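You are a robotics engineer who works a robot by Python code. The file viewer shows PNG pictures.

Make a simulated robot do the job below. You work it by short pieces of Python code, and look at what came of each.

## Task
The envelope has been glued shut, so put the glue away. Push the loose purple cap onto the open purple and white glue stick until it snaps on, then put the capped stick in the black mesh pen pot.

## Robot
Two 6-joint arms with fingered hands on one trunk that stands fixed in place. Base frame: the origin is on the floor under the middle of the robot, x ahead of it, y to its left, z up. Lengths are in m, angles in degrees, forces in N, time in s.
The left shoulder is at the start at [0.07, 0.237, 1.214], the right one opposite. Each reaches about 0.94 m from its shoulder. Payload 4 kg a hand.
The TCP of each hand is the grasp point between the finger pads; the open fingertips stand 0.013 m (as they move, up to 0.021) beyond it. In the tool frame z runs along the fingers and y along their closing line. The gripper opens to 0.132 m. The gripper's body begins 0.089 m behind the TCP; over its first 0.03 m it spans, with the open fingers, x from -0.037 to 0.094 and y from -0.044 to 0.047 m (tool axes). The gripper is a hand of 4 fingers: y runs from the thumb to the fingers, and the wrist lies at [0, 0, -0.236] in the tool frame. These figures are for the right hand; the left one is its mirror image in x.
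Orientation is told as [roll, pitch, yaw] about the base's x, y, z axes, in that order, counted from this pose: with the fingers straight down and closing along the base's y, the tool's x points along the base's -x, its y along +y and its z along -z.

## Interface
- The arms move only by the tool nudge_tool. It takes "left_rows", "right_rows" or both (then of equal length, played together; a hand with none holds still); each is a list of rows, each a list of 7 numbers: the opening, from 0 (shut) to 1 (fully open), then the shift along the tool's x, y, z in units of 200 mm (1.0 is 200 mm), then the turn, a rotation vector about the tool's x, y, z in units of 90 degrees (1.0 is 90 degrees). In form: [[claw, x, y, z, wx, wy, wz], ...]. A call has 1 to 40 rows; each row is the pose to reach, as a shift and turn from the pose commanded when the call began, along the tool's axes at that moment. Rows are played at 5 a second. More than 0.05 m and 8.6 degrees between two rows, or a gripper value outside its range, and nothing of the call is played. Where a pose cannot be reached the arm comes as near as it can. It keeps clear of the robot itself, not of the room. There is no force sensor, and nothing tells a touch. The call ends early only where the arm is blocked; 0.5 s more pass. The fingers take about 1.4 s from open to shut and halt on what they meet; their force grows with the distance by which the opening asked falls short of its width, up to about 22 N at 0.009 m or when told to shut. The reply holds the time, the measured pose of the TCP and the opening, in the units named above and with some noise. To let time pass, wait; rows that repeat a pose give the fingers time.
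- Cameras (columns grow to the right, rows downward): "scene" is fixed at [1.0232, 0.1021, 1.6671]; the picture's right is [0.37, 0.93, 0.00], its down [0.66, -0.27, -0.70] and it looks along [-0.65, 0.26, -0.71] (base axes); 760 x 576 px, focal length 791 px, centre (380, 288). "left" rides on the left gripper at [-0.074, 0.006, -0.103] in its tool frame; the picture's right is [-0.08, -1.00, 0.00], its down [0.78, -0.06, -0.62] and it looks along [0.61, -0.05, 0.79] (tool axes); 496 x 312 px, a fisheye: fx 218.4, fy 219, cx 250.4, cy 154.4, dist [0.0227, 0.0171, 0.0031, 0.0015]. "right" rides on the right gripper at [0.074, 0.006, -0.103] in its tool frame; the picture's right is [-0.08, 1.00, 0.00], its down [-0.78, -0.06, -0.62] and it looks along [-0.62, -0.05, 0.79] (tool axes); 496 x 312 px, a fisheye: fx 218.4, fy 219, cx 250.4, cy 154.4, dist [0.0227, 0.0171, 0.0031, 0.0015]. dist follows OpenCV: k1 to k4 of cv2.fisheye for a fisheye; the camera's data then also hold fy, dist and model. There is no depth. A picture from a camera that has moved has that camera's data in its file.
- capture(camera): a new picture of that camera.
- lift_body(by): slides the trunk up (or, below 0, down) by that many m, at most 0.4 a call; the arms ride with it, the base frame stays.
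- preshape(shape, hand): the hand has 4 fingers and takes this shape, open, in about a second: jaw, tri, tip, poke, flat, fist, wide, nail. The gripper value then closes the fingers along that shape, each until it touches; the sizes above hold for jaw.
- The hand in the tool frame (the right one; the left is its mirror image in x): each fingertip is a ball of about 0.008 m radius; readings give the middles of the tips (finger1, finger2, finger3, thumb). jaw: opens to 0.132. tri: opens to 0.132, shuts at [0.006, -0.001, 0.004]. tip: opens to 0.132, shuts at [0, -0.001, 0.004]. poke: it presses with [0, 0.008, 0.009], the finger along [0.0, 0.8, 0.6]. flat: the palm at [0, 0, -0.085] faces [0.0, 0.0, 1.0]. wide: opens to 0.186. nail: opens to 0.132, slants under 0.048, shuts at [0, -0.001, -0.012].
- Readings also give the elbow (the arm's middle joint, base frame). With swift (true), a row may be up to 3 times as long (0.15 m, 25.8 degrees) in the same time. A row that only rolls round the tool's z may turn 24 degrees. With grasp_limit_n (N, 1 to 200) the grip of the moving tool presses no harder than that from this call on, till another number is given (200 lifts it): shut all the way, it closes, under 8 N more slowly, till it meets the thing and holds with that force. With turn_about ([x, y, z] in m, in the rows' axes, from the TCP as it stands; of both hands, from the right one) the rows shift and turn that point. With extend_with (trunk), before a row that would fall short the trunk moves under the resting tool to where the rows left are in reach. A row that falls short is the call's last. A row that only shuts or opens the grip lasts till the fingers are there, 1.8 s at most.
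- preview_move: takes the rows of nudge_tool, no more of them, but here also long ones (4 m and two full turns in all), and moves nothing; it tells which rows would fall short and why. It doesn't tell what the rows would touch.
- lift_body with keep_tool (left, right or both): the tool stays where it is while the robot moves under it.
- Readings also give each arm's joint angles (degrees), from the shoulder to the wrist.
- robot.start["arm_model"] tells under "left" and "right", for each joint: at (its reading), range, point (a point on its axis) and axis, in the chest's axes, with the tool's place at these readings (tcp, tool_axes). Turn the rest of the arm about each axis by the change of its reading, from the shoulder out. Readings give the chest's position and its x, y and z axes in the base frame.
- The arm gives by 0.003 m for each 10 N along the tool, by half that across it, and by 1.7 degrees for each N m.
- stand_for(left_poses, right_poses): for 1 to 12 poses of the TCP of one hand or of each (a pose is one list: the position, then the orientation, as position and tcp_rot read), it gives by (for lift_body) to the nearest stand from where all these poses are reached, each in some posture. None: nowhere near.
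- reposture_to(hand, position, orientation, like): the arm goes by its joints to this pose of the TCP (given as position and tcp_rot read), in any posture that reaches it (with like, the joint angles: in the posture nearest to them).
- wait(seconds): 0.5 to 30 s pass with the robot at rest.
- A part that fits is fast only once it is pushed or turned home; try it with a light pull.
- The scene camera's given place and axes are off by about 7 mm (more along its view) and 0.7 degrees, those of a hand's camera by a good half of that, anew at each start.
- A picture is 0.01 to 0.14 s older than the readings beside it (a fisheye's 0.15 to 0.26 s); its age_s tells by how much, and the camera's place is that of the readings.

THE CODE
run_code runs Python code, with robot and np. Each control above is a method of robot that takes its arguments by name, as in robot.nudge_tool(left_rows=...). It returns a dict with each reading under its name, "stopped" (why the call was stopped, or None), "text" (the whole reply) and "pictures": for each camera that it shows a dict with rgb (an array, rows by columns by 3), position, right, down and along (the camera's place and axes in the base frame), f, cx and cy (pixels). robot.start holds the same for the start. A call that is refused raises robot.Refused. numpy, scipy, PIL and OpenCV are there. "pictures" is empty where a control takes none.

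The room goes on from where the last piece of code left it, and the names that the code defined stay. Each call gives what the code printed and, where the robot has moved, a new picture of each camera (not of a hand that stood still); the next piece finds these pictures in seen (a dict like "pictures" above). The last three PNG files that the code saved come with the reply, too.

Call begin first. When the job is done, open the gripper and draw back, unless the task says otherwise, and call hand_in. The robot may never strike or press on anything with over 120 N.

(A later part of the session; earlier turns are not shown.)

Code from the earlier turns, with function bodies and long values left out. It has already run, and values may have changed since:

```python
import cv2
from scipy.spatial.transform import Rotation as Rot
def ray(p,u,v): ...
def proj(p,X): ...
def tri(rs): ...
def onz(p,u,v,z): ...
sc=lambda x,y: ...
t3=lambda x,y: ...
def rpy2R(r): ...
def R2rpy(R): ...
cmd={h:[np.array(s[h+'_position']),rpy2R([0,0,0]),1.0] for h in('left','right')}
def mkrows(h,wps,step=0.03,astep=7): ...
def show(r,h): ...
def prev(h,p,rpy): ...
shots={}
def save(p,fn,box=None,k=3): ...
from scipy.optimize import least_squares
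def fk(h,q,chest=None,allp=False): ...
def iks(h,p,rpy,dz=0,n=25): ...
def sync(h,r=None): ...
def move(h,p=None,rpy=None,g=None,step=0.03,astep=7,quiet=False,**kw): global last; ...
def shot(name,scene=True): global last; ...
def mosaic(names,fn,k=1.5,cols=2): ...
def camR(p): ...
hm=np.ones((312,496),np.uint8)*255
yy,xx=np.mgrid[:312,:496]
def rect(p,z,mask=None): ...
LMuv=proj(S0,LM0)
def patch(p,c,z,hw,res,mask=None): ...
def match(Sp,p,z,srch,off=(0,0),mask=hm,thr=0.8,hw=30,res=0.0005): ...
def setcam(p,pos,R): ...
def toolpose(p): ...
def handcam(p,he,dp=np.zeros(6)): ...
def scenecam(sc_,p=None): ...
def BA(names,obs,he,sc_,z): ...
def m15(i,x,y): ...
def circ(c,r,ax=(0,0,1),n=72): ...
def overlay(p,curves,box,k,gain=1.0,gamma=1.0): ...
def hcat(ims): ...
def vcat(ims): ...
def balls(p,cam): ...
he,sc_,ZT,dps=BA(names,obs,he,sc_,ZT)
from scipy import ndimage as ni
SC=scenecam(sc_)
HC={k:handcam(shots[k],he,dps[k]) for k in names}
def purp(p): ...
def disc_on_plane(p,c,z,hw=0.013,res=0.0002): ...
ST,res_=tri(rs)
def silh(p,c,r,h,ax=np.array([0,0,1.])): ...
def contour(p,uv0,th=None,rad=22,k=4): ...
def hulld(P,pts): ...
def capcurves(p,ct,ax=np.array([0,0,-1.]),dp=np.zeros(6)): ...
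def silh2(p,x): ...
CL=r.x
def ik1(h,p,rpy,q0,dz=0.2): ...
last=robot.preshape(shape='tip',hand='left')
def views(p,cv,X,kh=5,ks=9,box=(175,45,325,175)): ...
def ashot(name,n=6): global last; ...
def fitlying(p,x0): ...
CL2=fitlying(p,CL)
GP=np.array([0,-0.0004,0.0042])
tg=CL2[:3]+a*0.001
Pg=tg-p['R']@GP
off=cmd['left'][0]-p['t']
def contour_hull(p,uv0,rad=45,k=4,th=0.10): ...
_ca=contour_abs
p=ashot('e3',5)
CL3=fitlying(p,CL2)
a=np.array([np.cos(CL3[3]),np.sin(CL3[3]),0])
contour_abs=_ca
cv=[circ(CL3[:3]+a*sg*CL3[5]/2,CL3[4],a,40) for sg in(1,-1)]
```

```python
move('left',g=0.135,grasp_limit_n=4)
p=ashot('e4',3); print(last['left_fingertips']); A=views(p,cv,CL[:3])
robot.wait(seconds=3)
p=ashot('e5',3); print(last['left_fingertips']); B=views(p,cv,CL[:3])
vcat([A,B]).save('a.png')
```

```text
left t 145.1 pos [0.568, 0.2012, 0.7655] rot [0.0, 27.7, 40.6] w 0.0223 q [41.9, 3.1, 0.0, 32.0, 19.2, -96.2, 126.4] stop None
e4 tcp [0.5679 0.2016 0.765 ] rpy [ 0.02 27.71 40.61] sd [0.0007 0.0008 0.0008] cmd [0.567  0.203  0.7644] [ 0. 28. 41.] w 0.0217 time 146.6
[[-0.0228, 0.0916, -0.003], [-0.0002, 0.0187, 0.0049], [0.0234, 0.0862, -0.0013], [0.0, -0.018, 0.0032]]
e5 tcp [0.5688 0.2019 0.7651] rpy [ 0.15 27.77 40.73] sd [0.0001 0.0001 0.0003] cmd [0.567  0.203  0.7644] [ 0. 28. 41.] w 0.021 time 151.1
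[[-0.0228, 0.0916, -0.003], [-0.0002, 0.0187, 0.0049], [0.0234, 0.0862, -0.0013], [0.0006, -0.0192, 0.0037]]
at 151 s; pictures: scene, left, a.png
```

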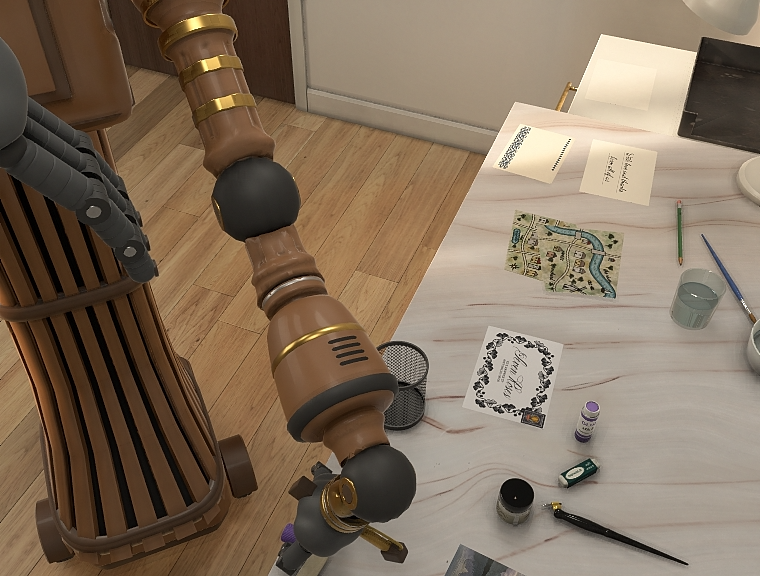

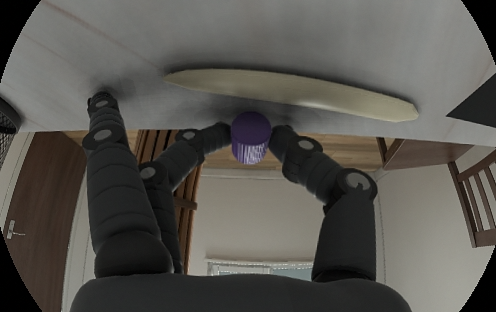

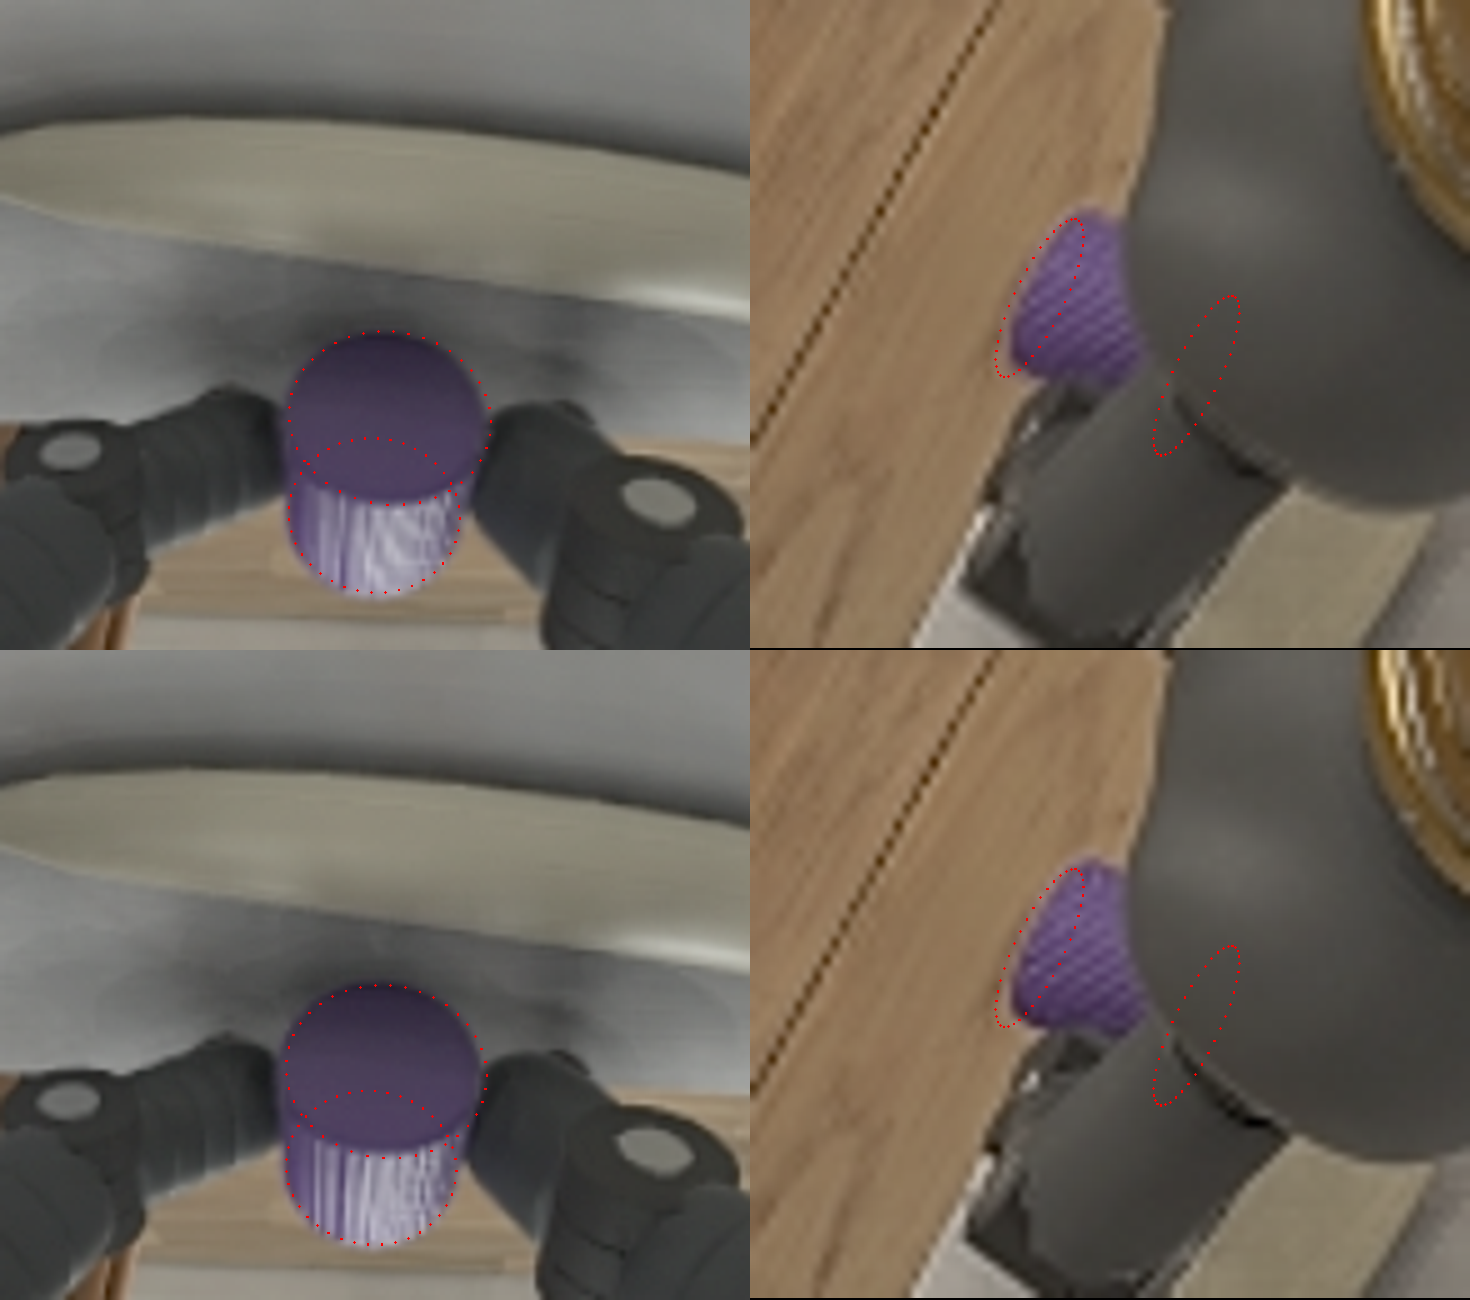

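```python
P0=cmd['left'][0].copy()
move('left',P0+[0.001,0.001,0.005],step=0.003)
move('left',P0+[0.007,0.010,0.014],step=0.004)
p=ashot('e6',2); print(last['left_fingertips']); A=views(p,[],p['t'])
vcat([views(shots['e5'],[],CL[:3]),A]).save('a.png')
```

```text
left t 152.7 pos [0.5689, 0.2046, 0.77] rot [0.2, 27.8, 40.7] w 0.021 q [40.9, 3.4, 0.0, 34.7, 19.2, -98.0, 126.8] stop None
left t 154.8 pos [0.5743, 0.2121, 0.7776] rot [0.2, 27.8, 40.7] w 0.021 q [42.7, 4.0, 0.0, 32.8, 19.4, -98.1, 126.2] stop None
e6 tcp [0.5748 0.2115 0.7775] rpy [ 0.09 27.76 40.65] sd [0.0004 0.0006 0.0001] cmd [0.574  0.213  0.7784] [ 0. 28. 41.] w 0.021 time 155.8
[[-0.0228, 0.0916, -0.003], [-0.0002, 0.0187, 0.0049], [0.0221, 0.0902, -0.0025], [-0.0008, -0.0198, 0.0041]]
at 156 s; pictures: scene, left, a.png
```

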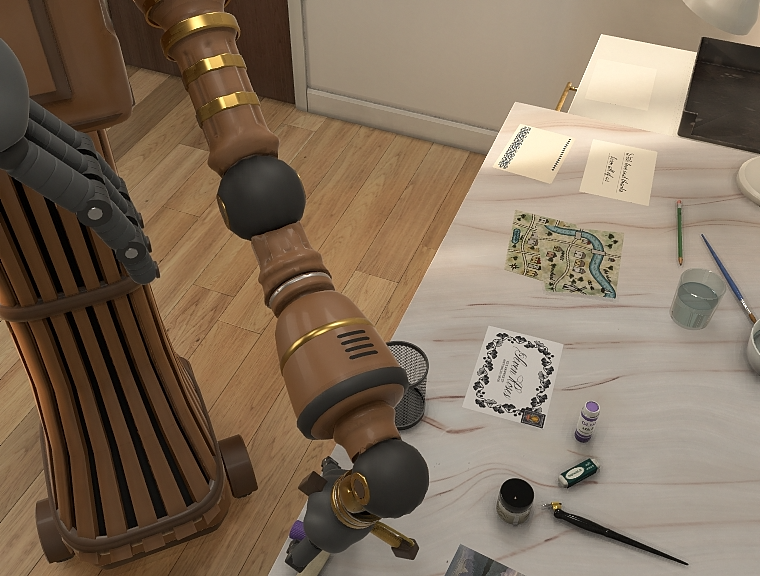

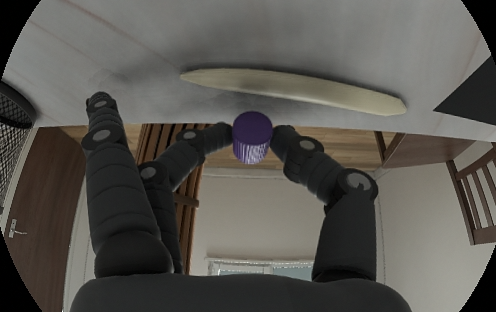

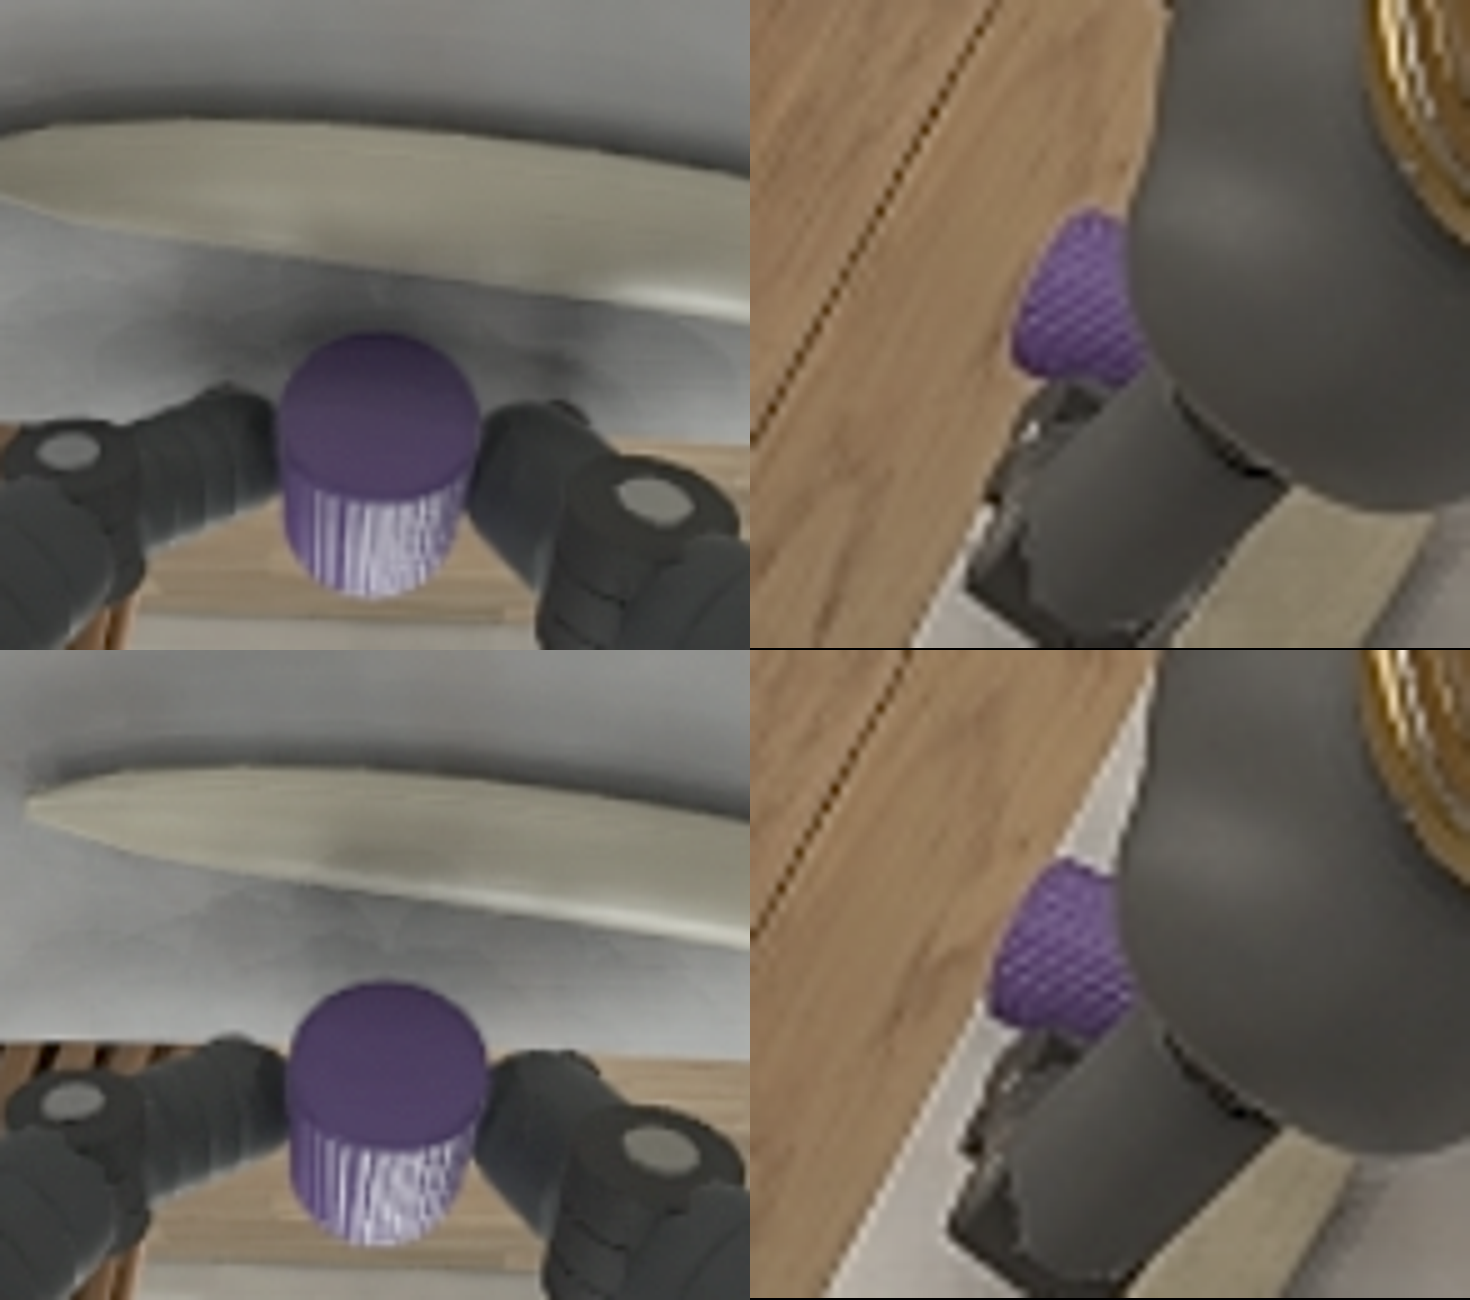

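```python
move('left',[0.578,0.225,0.79],[0,24,41],step=0.006,astep=3)
move('left',[0.59,0.32,0.79],[0,0,30],step=0.010,astep=3)
p=ashot('e7',2); print(last['left_fingertips']); A=views(p,[],p['t'])
vcat([views(shots['e6'],[],shots['e6']['t']),A]).save('a.png')
```

```text
left t 157.5 pos [0.5792, 0.2253, 0.7885] rot [0.2, 23.8, 40.6] w 0.021 q [39.0, 4.6, 0.0, 42.4, 17.9, -100.6, 127.5] stop None
left t 160.3 pos [0.5916, 0.3188, 0.7898] rot [0.1, -0.1, 29.9] w 0.021 q [25.3, 9.3, 0.0, 67.8, 8.3, -93.3, 116.4] stop None
e7 tcp [0.5923 0.3203 0.79  ] rpy [ 0.06 -0.08 29.92] sd [0.0005 0.0004 0.0002] cmd [0.59 0.32 0.79] [ 0.  0. 30.] w 0.0213 time 161.3
[[-0.0228, 0.0916, -0.003], [-0.0002, 0.0187, 0.0049], [0.0221, 0.0902, -0.0025], [0.0002, -0.0197, 0.0032]]
at 161 s; pictures: scene, left, a.png
```

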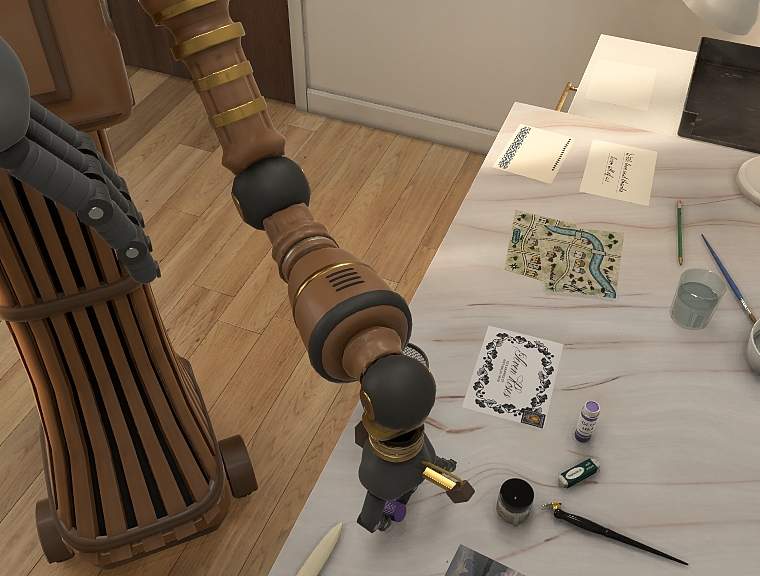

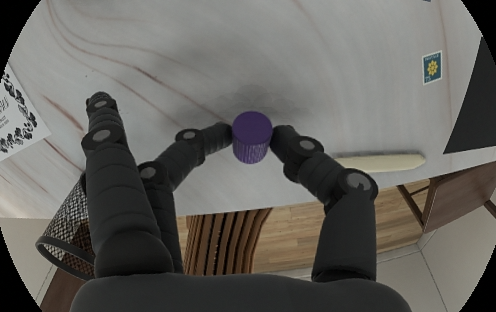

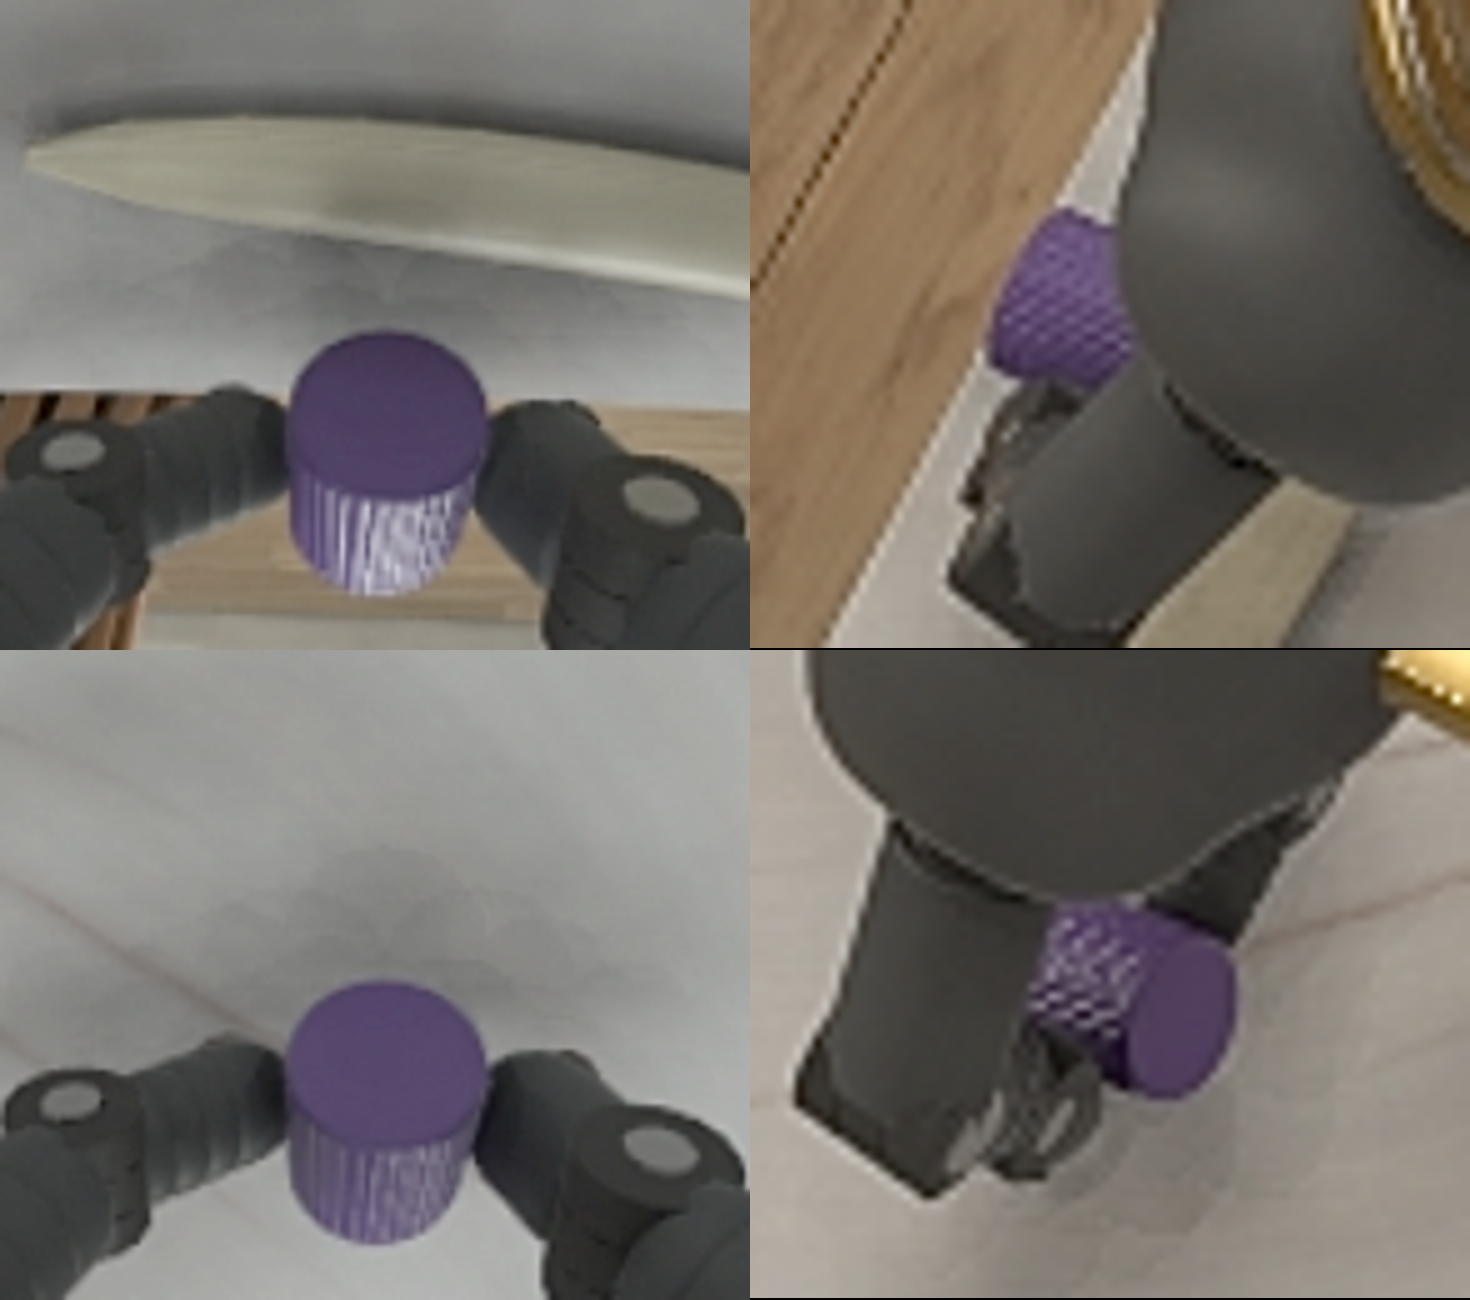

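```python
move('left',[0.58,0.38,0.85],[0,-5,10],step=0.012,astep=3)
move('left',[0.57,0.52,0.865],[0,-25,-12],step=0.012,astep=3)
prev('left',[0.572,0.57,0.865],[0,-62,-12])
move('left',[0.572,0.57,0.865],[0,-62,-12],step=0.012,astep=2.5)
p=ashot('e8',5); print(last['left_fingertips']); views(p,[],p['t']).save('a.png')
```

```text
left t 163.4 pos [0.5803, 0.379, 0.8516] rot [0.1, -4.8, 9.6] w 0.0213 q [21.1, 18.3, 0.0, 81.6, 16.8, -98.3, 96.7] stop None
left t 166.3 pos [0.5728, 0.5201, 0.8668] rot [0.2, -25.1, -12.4] w 0.0213 q [7.8, 44.0, 0.0, 81.6, 51.5, -67.8, 70.4] stop None
every row is in reach
left fingertips at the last pose, as now bent (base frame): [[0.602, 0.657, 0.887], [0.583, 0.587, 0.863], [0.581, 0.661, 0.847], [0.573, 0.551, 0.864]]
left t 169.8 pos [0.5752, 0.5693, 0.8651] rot [0.0, -62.0, -12.3] w 0.0214 q [-7.2, 49.1, 0.0, 70.9, 118.3, -26.7, 13.0] stop None
e8 tcp [0.5756 0.5694 0.8654] rpy [  0.09 -62.   -12.52] sd [0.0004 0.0005 0.001 ] cmd [0.572 0.57  0.865] [ -0. -62. -12.] w 0.0214 time 172.4
[[-0.0228, 0.0916, -0.003], [-0.0002, 0.0187, 0.0049], [0.0221, 0.0902, -0.0025], [-0.0003, -0.0185, 0.0035]]
at 172 s; pictures: scene, left, a.png
```

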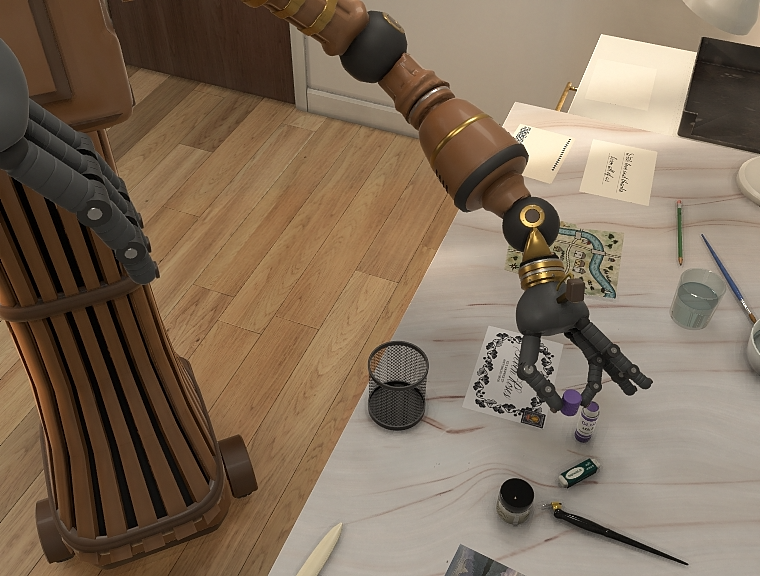

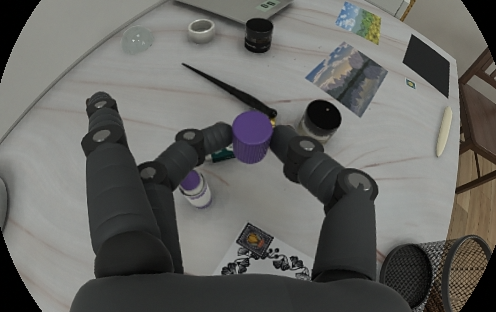

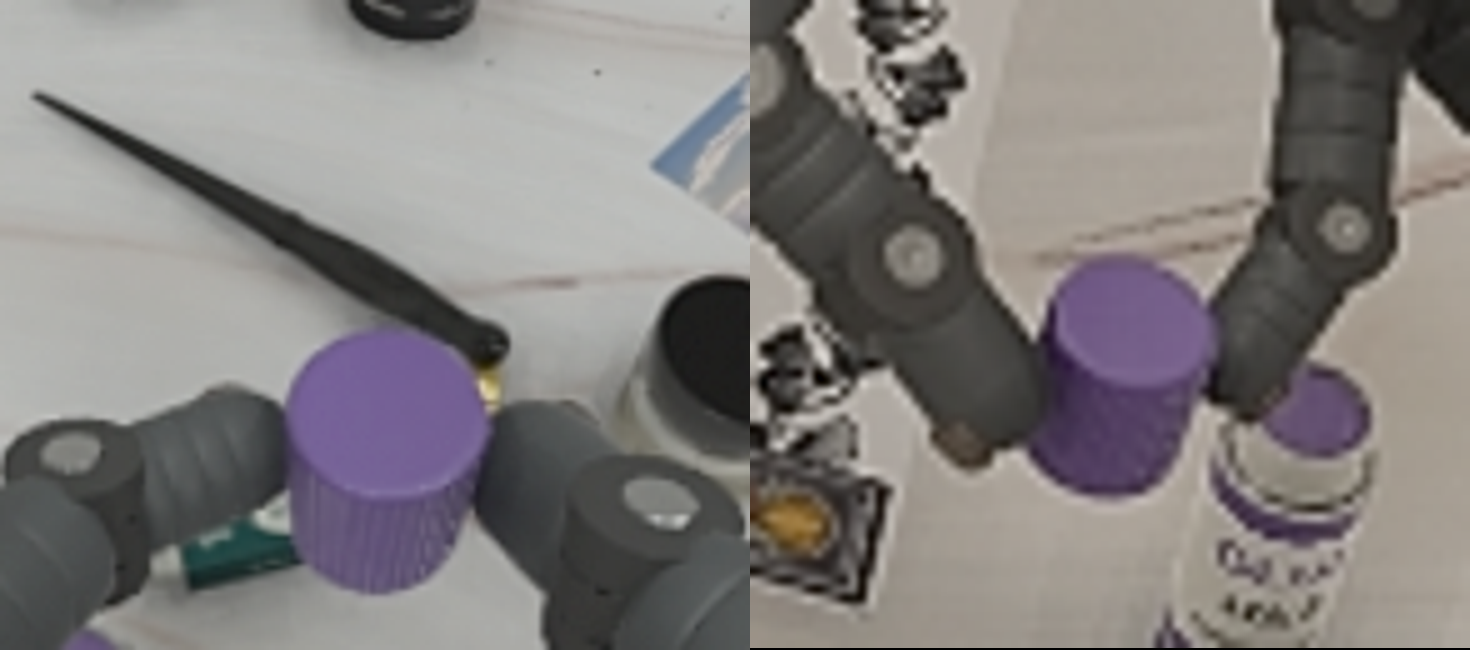

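```python
from scipy.spatial import ConvexHull
def edgepts(p,P,N,L=2.0,chroma=2.0):
    a=p['rgb'].astype(np.float32); F=np.stack([a.mean(2),chroma*(a[...,2]-a[...,1]),chroma*0.5*(a[...,0]-a[...,1])],-1)
    ts=np.arange(-L-.5,L+.51,0.1); Q=(P[:,None,:]+N[:,None,:]*ts[None,:,None])
    V=np.stack([ni.map_coordinates(F[...,c],[Q[...,1],Q[...,0]],order=3) for c in range(3)],-1)
    G=np.linalg.norm(V[:,10:]-V[:,:-10],axis=-1); tt=ts[5:-5]; i=G.argmax(1); ok=(i>0)&(i<G.shape[1]-1)&(G.max(1)>4)
    return (P+N*tt[i][:,None])[ok]
def polysamp(V,ds=1.0):
    V=np.vstack([V,V[:1]]); d=np.r_[0,np.cumsum(np.linalg.norm(np.diff(V,axis=0),axis=1))]; t=np.arange(0,d[-1],ds)
    P=np.stack([np.interp(t,d,V[:,0]),np.interp(t,d,V[:,1])],1); T=np.roll(P,-1,0)-np.roll(P,1,0); T/=np.linalg.norm(T,axis=1)[:,None]
    return P,np.stack([T[:,1],-T[:,0]],1)
def capgeo(x):
    a=np.array([x[3],x[4],1.]);a/=np.linalg.norm(a); return x[:3],a,x[5],x[6]   # bottom centre, axis, r, h
def fitcap(cams,x0,its=3,L0=3.,sr=0.0002,keep=None,verbose=True):
    x=np.array(x0,float)
    for it in range(its):
        b,a,r,h=capgeo(x); E=[]
        for j,c in enumerate(cams):
            S=silh(c,b,r,h,a); P,N=polysamp(S[ConvexHull(S).vertices]); L=L0 if it==0 else 1.5
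            if keep: m=keep(j,P); P,N=P[m],N[m]
            e1=edgepts(c,P,N,L)
            T=proj(c,circ(b+a*h,r,a,48))[:-1]; P,N=polysamp(T); m=hulld(S,P)<-1.5
            if keep: m&=keep(j,P)
            e2=edgepts(c,P[m],N[m],L); E.append((e1,e2))
        def f(x):
            b,a,r,h=capgeo(x); o=[]
            for c,(e1,e2) in zip(cams,E):
                o+=[hulld(silh(c,b,r,h,a),e1)/0.3,hulld(proj(c,circ(b+a*h,r,a,48)),e2)/0.3]
            return np.concatenate(o+[[(r-0.0112)/sr,(h-0.0252)/0.0003]])
        r_=least_squares(f,x,x_scale=[.001,.001,.001,.05,.05,.001,.001],loss='soft_l1'); x=r_.x
    if verbose: print('cap bottom',x[:3],'tilt deg',np.degrees(x[3:5]).round(1),'r,h',x[5:],'rms px',round(0.3*np.std(r_.fun),2))
    return x
def capcv(x,col=(255,0,0)):
    b,a,r,h=capgeo(x); return [(circ(b,r,a,40),col),(circ(b+a*h,r,a,40),col)]
print('check on standing cap'); c1=shots['c1']; fitcap([handcam(c1,he),scenecam(sc_,c1['scene'])],[0.5372,0.3685,0.75,0,0,0.0112,0.0252])
x0=np.r_[p['t']+p['R']@np.array([0.0005,0,0.005])-[0,0,0.0126],0,0,0.0112,0.0252]; print(x0)
XC=fitcap([p['cam'],p['scene']],x0,4)
fitcap([p['cam']],XC,2,sr=0.00002)
views(p,capcv(XC),p['t']).save('a.png')
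```

```text
check on standing cap
cap bottom [0.538  0.3685 0.751 ] tilt deg [-3.4  0.2] r,h [0.0113 0.0244] rms px 0.26
[0.5796 0.5685 0.85   0.     0.     0.0112 0.0252]
cap bottom [0.5792 0.5686 0.8485] tilt deg [1.4 0.1] r,h [0.0112 0.0261] rms px 0.43
cap bottom [0.5786 0.5688 0.8501] tilt deg [ 2.1 -0. ] r,h [0.0112 0.0252] rms px 0.3
at 172 s; pictures: a.png
```

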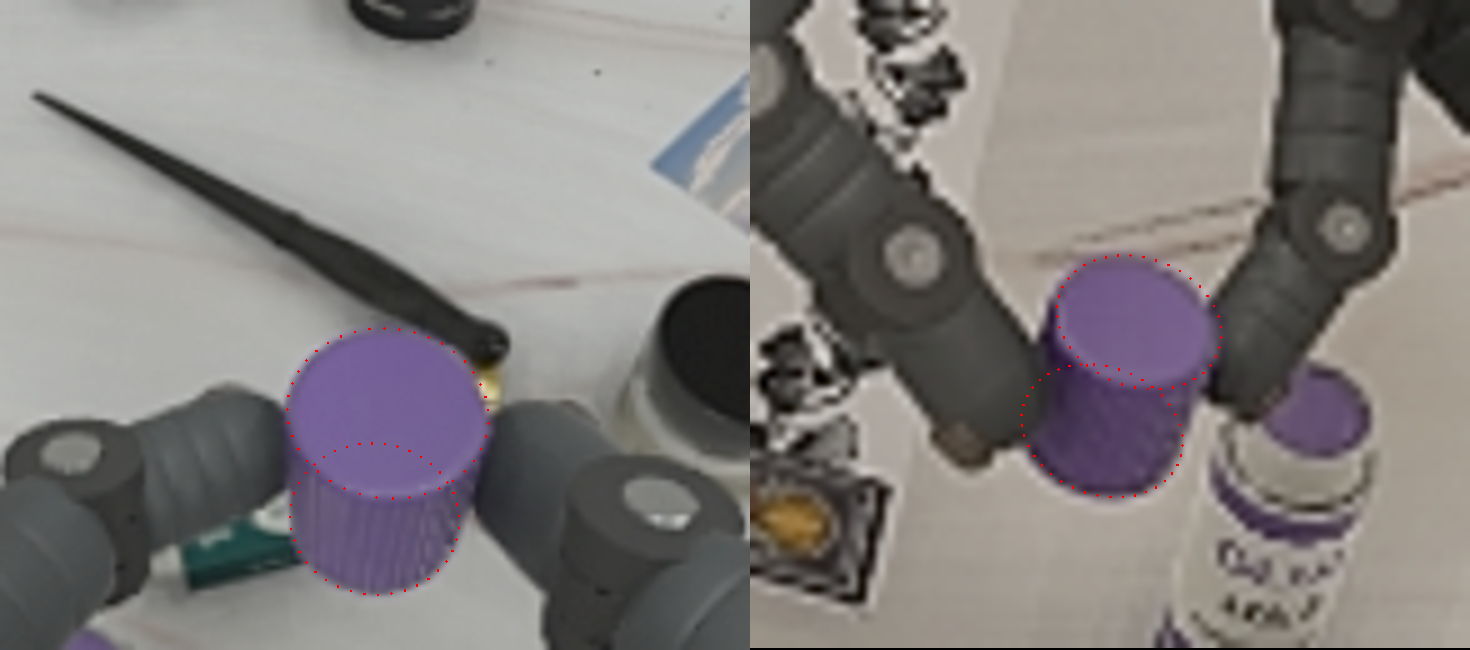

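```python
for k in ('e1','e3','e6','e7'):
    if k=='e1': continue
    c=dict(p['cam']); c['rgb']=shots[k]['rgb']; print(k,end=' '); fitcap([c],XC,3,sr=0.00002)
cb=np.array([0.5789,0.5687,0.8492])
d=np.array([ST[0],ST[1],0.829])-cb
move('left',cmd['left'][0]+[d[0],d[1],0],step=0.008)
move('left',cmd['left'][0]+[0,0,d[2]],step=0.005)
pp=p; p=ashot('f1',8)
x0=XC.copy(); x0[:3]+=p['t']-pp['t']
XC=fitcap([p['cam'],p['scene']],x0,3); XH=fitcap([p['cam']],XC,2,sr=0.00002)
def stickcv(S=None):
    S=ST if S is None else S
    return [(circ([S[0],S[1],z],r,n=40),(0,255,0)) for z,r in((0.819,0.0098),(0.8045,0.0113),(0.750,0.0113))]
views(p,capcv(XC)+stickcv(),p['t']+[0,0,-0.03],kh=6,ks=9,box=(190,100,310,230)).save('a.png')
```

```text
e3 cap bottom [0.579  0.5692 0.8506] tilt deg [-0.7  0.2] r,h [0.0112 0.0249] rms px 0.33
e6 cap bottom [0.5782 0.5688 0.851 ] tilt deg [0.8 0.3] r,h [0.0112 0.025 ] rms px 0.29
e7 cap bottom [0.5782 0.5691 0.8513] tilt deg [ 1.5 -0.2] r,h [0.0112 0.0245] rms px 0.37
left t 174.3 pos [0.5672, 0.6156, 0.8652] rot [0.0, -62.0, -12.5] w 0.0214 q [-3.7, 50.7, 0.0, 61.7, 126.3, -33.1, 4.2] stop None
left t 175.7 pos [0.5676, 0.6167, 0.8454] rot [-0.1, -62.0, -12.4] w 0.0214 q [-1.0, 48.0, 0.0, 56.7, 126.3, -35.2, 0.2] stop None
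f1 tcp [0.5675 0.6165 0.8456] rpy [  0.05 -61.98 -12.52] sd [0.0011 0.0008 0.0005] cmd [0.5647 0.6168 0.8448] [ -0. -62. -12.] w 0.0214 time 179.8
cap bottom [0.571  0.6157 0.8281] tilt deg [ 1.8 -0.1] r,h [0.0112 0.0265] rms px 0.38
cap bottom [0.5704 0.6159 0.8299] tilt deg [ 2.7 -0.2] r,h [0.0112 0.0253] rms px 0.33
at 180 s; pictures: scene, left, a.png
```

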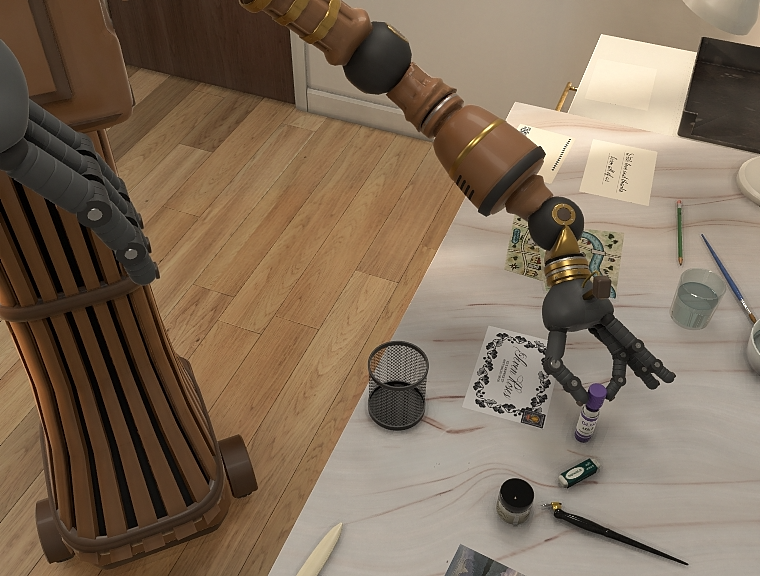

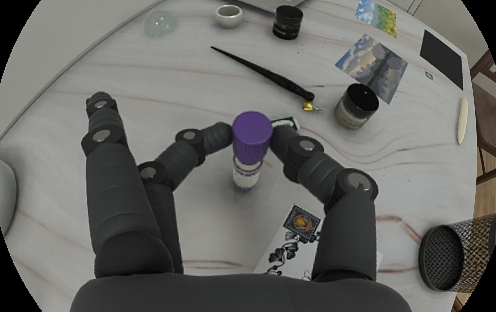

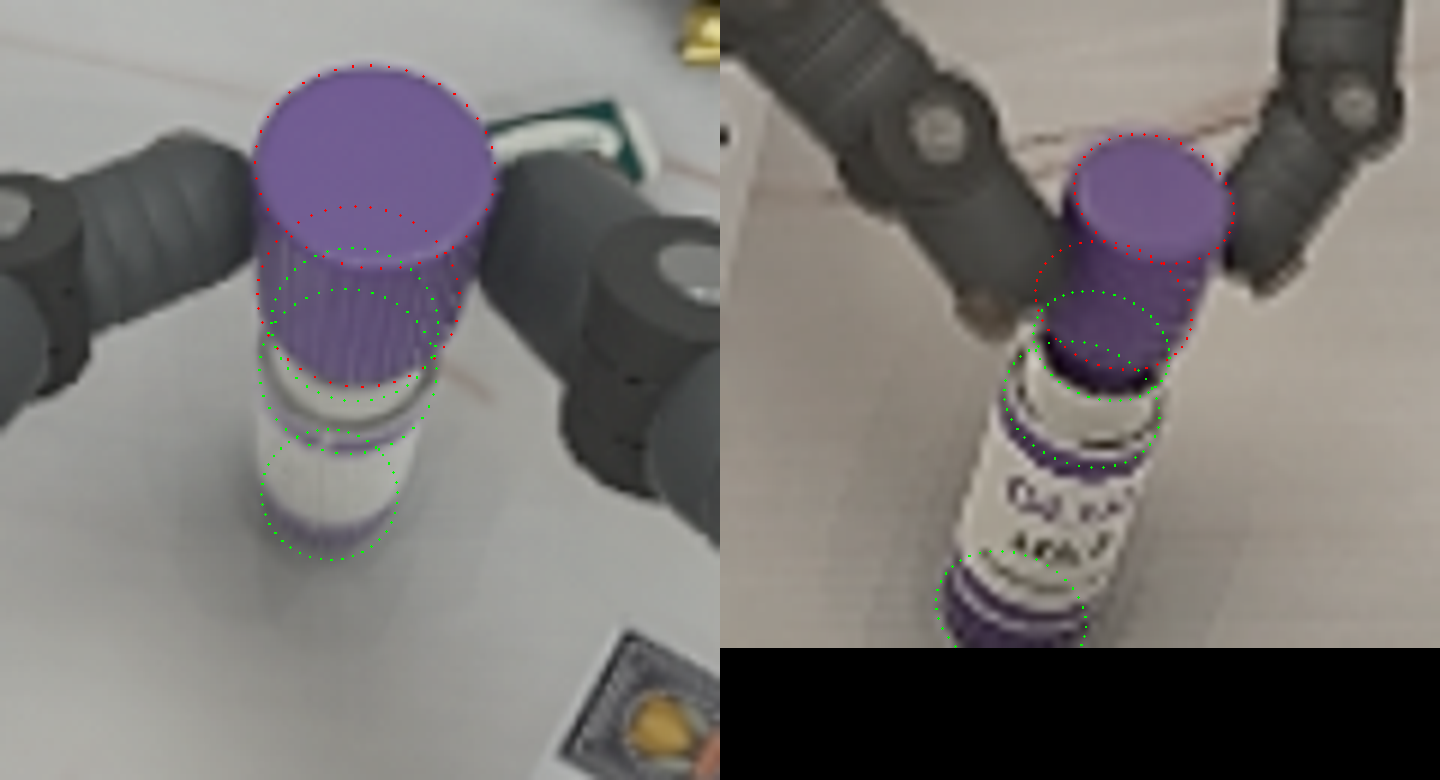

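```python
hm2=np.ones((312,496),np.uint8)*255
cv2.fillPoly(hm2,[np.array([[78,140],[84,88],[118,88],[135,165],[175,125],[225,115],[250,106],[275,116],[325,135],[380,175],[380,272],[420,311],[62,311],[88,270]])],0)
cv2.fillPoly(hm2,[np.array([[180,272],[178,200],[228,200],[268,200],[290,188],[314,205],[310,270]])],255)
hm2[np.hypot(xx-250,yy-154)>243]=0; hm2[270:]=0
# flat landmarks with a template view each
LMS=[(onz(SC,*uv,ZT),SC) for uv in LMuv]
for (x,y) in [(0.69,0.36),(0.72,0.385),(0.735,0.34),(0.755,0.365),(0.74,0.30),(0.77,0.33),(0.80,0.34),(0.76,0.42),(0.712,0.238),(0.74,0.285),(0.70,0.33)]:
    LMS.append((np.array([x,y,ZT]),HC['m6']))
def locate(p,mask,cam=None,verbose=True,extra=None):
    c0=cam or p['cam']; W=[];U=[]
    for c,Sp in LMS:
        hw=22;res=0.0005;srch=9
        T,mt=patch(Sp,c,ZT,hw,res,None if Sp is SC else hm); I,m=patch(c0,c,ZT,hw+srch,res,mask)
        if mt.min()==0 or T.std()<4: continue
        r=cv2.matchTemplate(I,T,cv2.TM_CCOEFF_NORMED); a,b=np.unravel_index(r.argmax(),r.shape)
        if r[a,b]<0.8 or min(a,b)==0 or max(a,b)==2*srch or m[a:a+2*hw+1,b:b+2*hw+1].min()==0: continue
        da=(r[a-1,b]-r[a+1,b])/(2*(r[a-1,b]-2*r[a,b]+r[a+1,b])); db=(r[a,b-1]-r[a,b+1])/(2*(r[a,b-1]-2*r[a,b]+r[a,b+1]))
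        W.append(c);U.append(proj(c0,c+np.array([a+da-srch,b+db-srch,0])*res))
    W=np.array(W);U=np.array(U)
    mk=lambda x:setcam(c0,c0['position']+x[:3],Rot.from_rotvec(x[3:]).as_matrix()@camR(c0))
    r=least_squares(lambda x:np.r_[((proj(mk(x),W)-U)/0.25).ravel(),x[:3]/0.0012,x[3:]/0.002],np.zeros(6),x_scale=0.001,loss='soft_l1')
    if verbose: print(len(W),'landmarks; shift',r.x[:3]*1000,'rot',np.degrees(r.x[3:]),'rms',0.25*np.std(r.fun[:-6])); print(np.c_[U,U-proj(c0,W),U-proj(mk(r.x),W)].round(1))
    return mk(r.x)
c=locate(p,hm2); p['cam0']=p['cam']; p['cam']=c
XC=fitcap([p['cam'],p['scene']],XC,3); XH=fitcap([p['cam']],XC,2,sr=0.00002)
views(p,capcv(XC)+stickcv(),p['t']+[0,0,-0.03],kh=6,ks=9,box=(190,100,310,230)).save('a.png')
```

```text
15 landmarks; shift [-1.0709  0.1876 -0.0864] rot [-0.0161 -0.0295  0.0678] rms 0.14655710460151522
[[299.6 223.3   0.2  -1.5   0.3  -0.5]
 [276.2 254.1  -0.2  -0.9  -0.2   0. ]
 [382.5  94.6  -0.1  -0.4   0.   -0.1]
 [393.5 156.3   0.1  -0.4   0.2   0.2]
 [388.7  82.6  -0.1  -0.3  -0.1  -0. ]
 [369.4  68.5  -0.1  -0.2  -0.1   0. ]
 [384.6  63.2  -0.   -0.3  -0.   -0.1]
 [368.9  54.6  -0.1  -0.2  -0.1   0. ]
 [398.4  62.6   0.   -0.2   0.1  -0. ]
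 [379.3  50.2  -0.1  -0.2  -0.   -0.1]
 [367.9  39.5   0.   -0.1   0.    0.1]
 [342.1  50.9  -0.2  -0.2  -0.2  -0. ]
 [426.   75.5   0.2  -0.1   0.2   0.1]
 [403.6  63.3  -0.   -0.    0.    0.1]
 [398.1  78.5  -0.   -0.2   0.    0.1]]
cap bottom [0.5705 0.6158 0.8272] tilt deg [1.7 0. ] r,h [0.0113 0.0268] rms px 0.39
cap bottom [0.5694 0.6162 0.8298] tilt deg [ 2.7 -0.2] r,h [0.0112 0.0253] rms px 0.33
at 180 s; pictures: a.png
```

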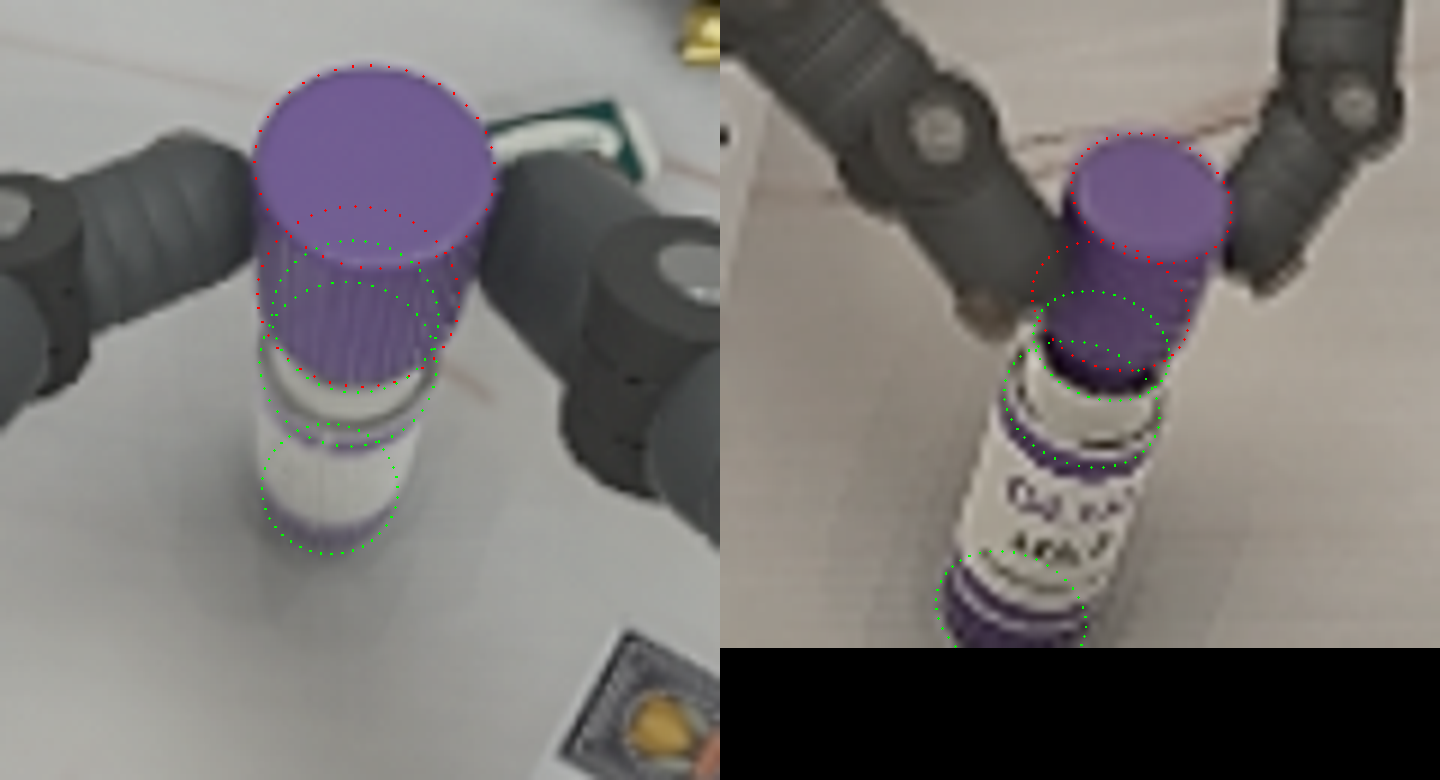

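```python
cb=np.array([0.5702,0.6159,0.828]); dR=Rot.from_euler('y',-2.5,degrees=True).as_matrix()
newt=np.array([ST[0],ST[1],0.8235])+dR@(p['t']+[-0.001,0,0]-cb)
move('left',cmd['left'][0]+newt-(p['t']+[-0.001,0,0]),dR@cmd['left'][1],step=0.002,astep=1)
pp=p; p=ashot('f2',5)
import io,contextlib
def qlocate(p):
    b=io.StringIO()
    with contextlib.redirect_stdout(b): c=locate(p,hm2)
    print(b.getvalue().split('\n')[0]); p['cam0']=p['cam']; p['cam']=c
qlocate(p)
x0=XC.copy(); x0[:3]=[ST[0],ST[1],0.823]; x0[3]=0
XC=fitcap([p['cam'],p['scene']],x0,3,L0=2); XH=fitcap([p['cam']],XC,2,sr=0.00002,L0=1.5)
views(p,capcv(XC)+stickcv(),p['t']+[0,0,-0.03],kh=6,ks=9,box=(190,100,310,230)).save('a.png')
views(p,[],p['t']+[0,0,-0.03],kh=6,ks=9,box=(190,100,310,230)).save('b.png')
```

```text
left t 180.6 pos [0.5692, 0.6164, 0.8419] rot [0.8, -64.3, -13.2] w 0.0214 q [0.1, 46.7, 0.0, 54.1, 130.9, -36.3, -6.0] stop None
f2 tcp [0.569  0.6158 0.8417] rpy [  0.85 -64.32 -13.29] sd [0.0006 0.0003 0.0004] cmd [0.5653 0.6164 0.8401] [  1.2  -64.44 -13.08] w 0.0214 time 183.2
14 landmarks; shift [-0.4968 -0.658  -0.6353] rot [ 0.0312 -0.0024  0.0146] rms 0.1467475916027587
cap bottom [0.5726 0.6145 0.8234] tilt deg [-0.4  0.1] r,h [0.0112 0.027 ] rms px 0.39
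cap bottom [0.572  0.6147 0.8249] tilt deg [ 0.4 -0.1] r,h [0.0112 0.0259] rms px 0.38
at 183 s; pictures: scene, left, a.png, b.png
```

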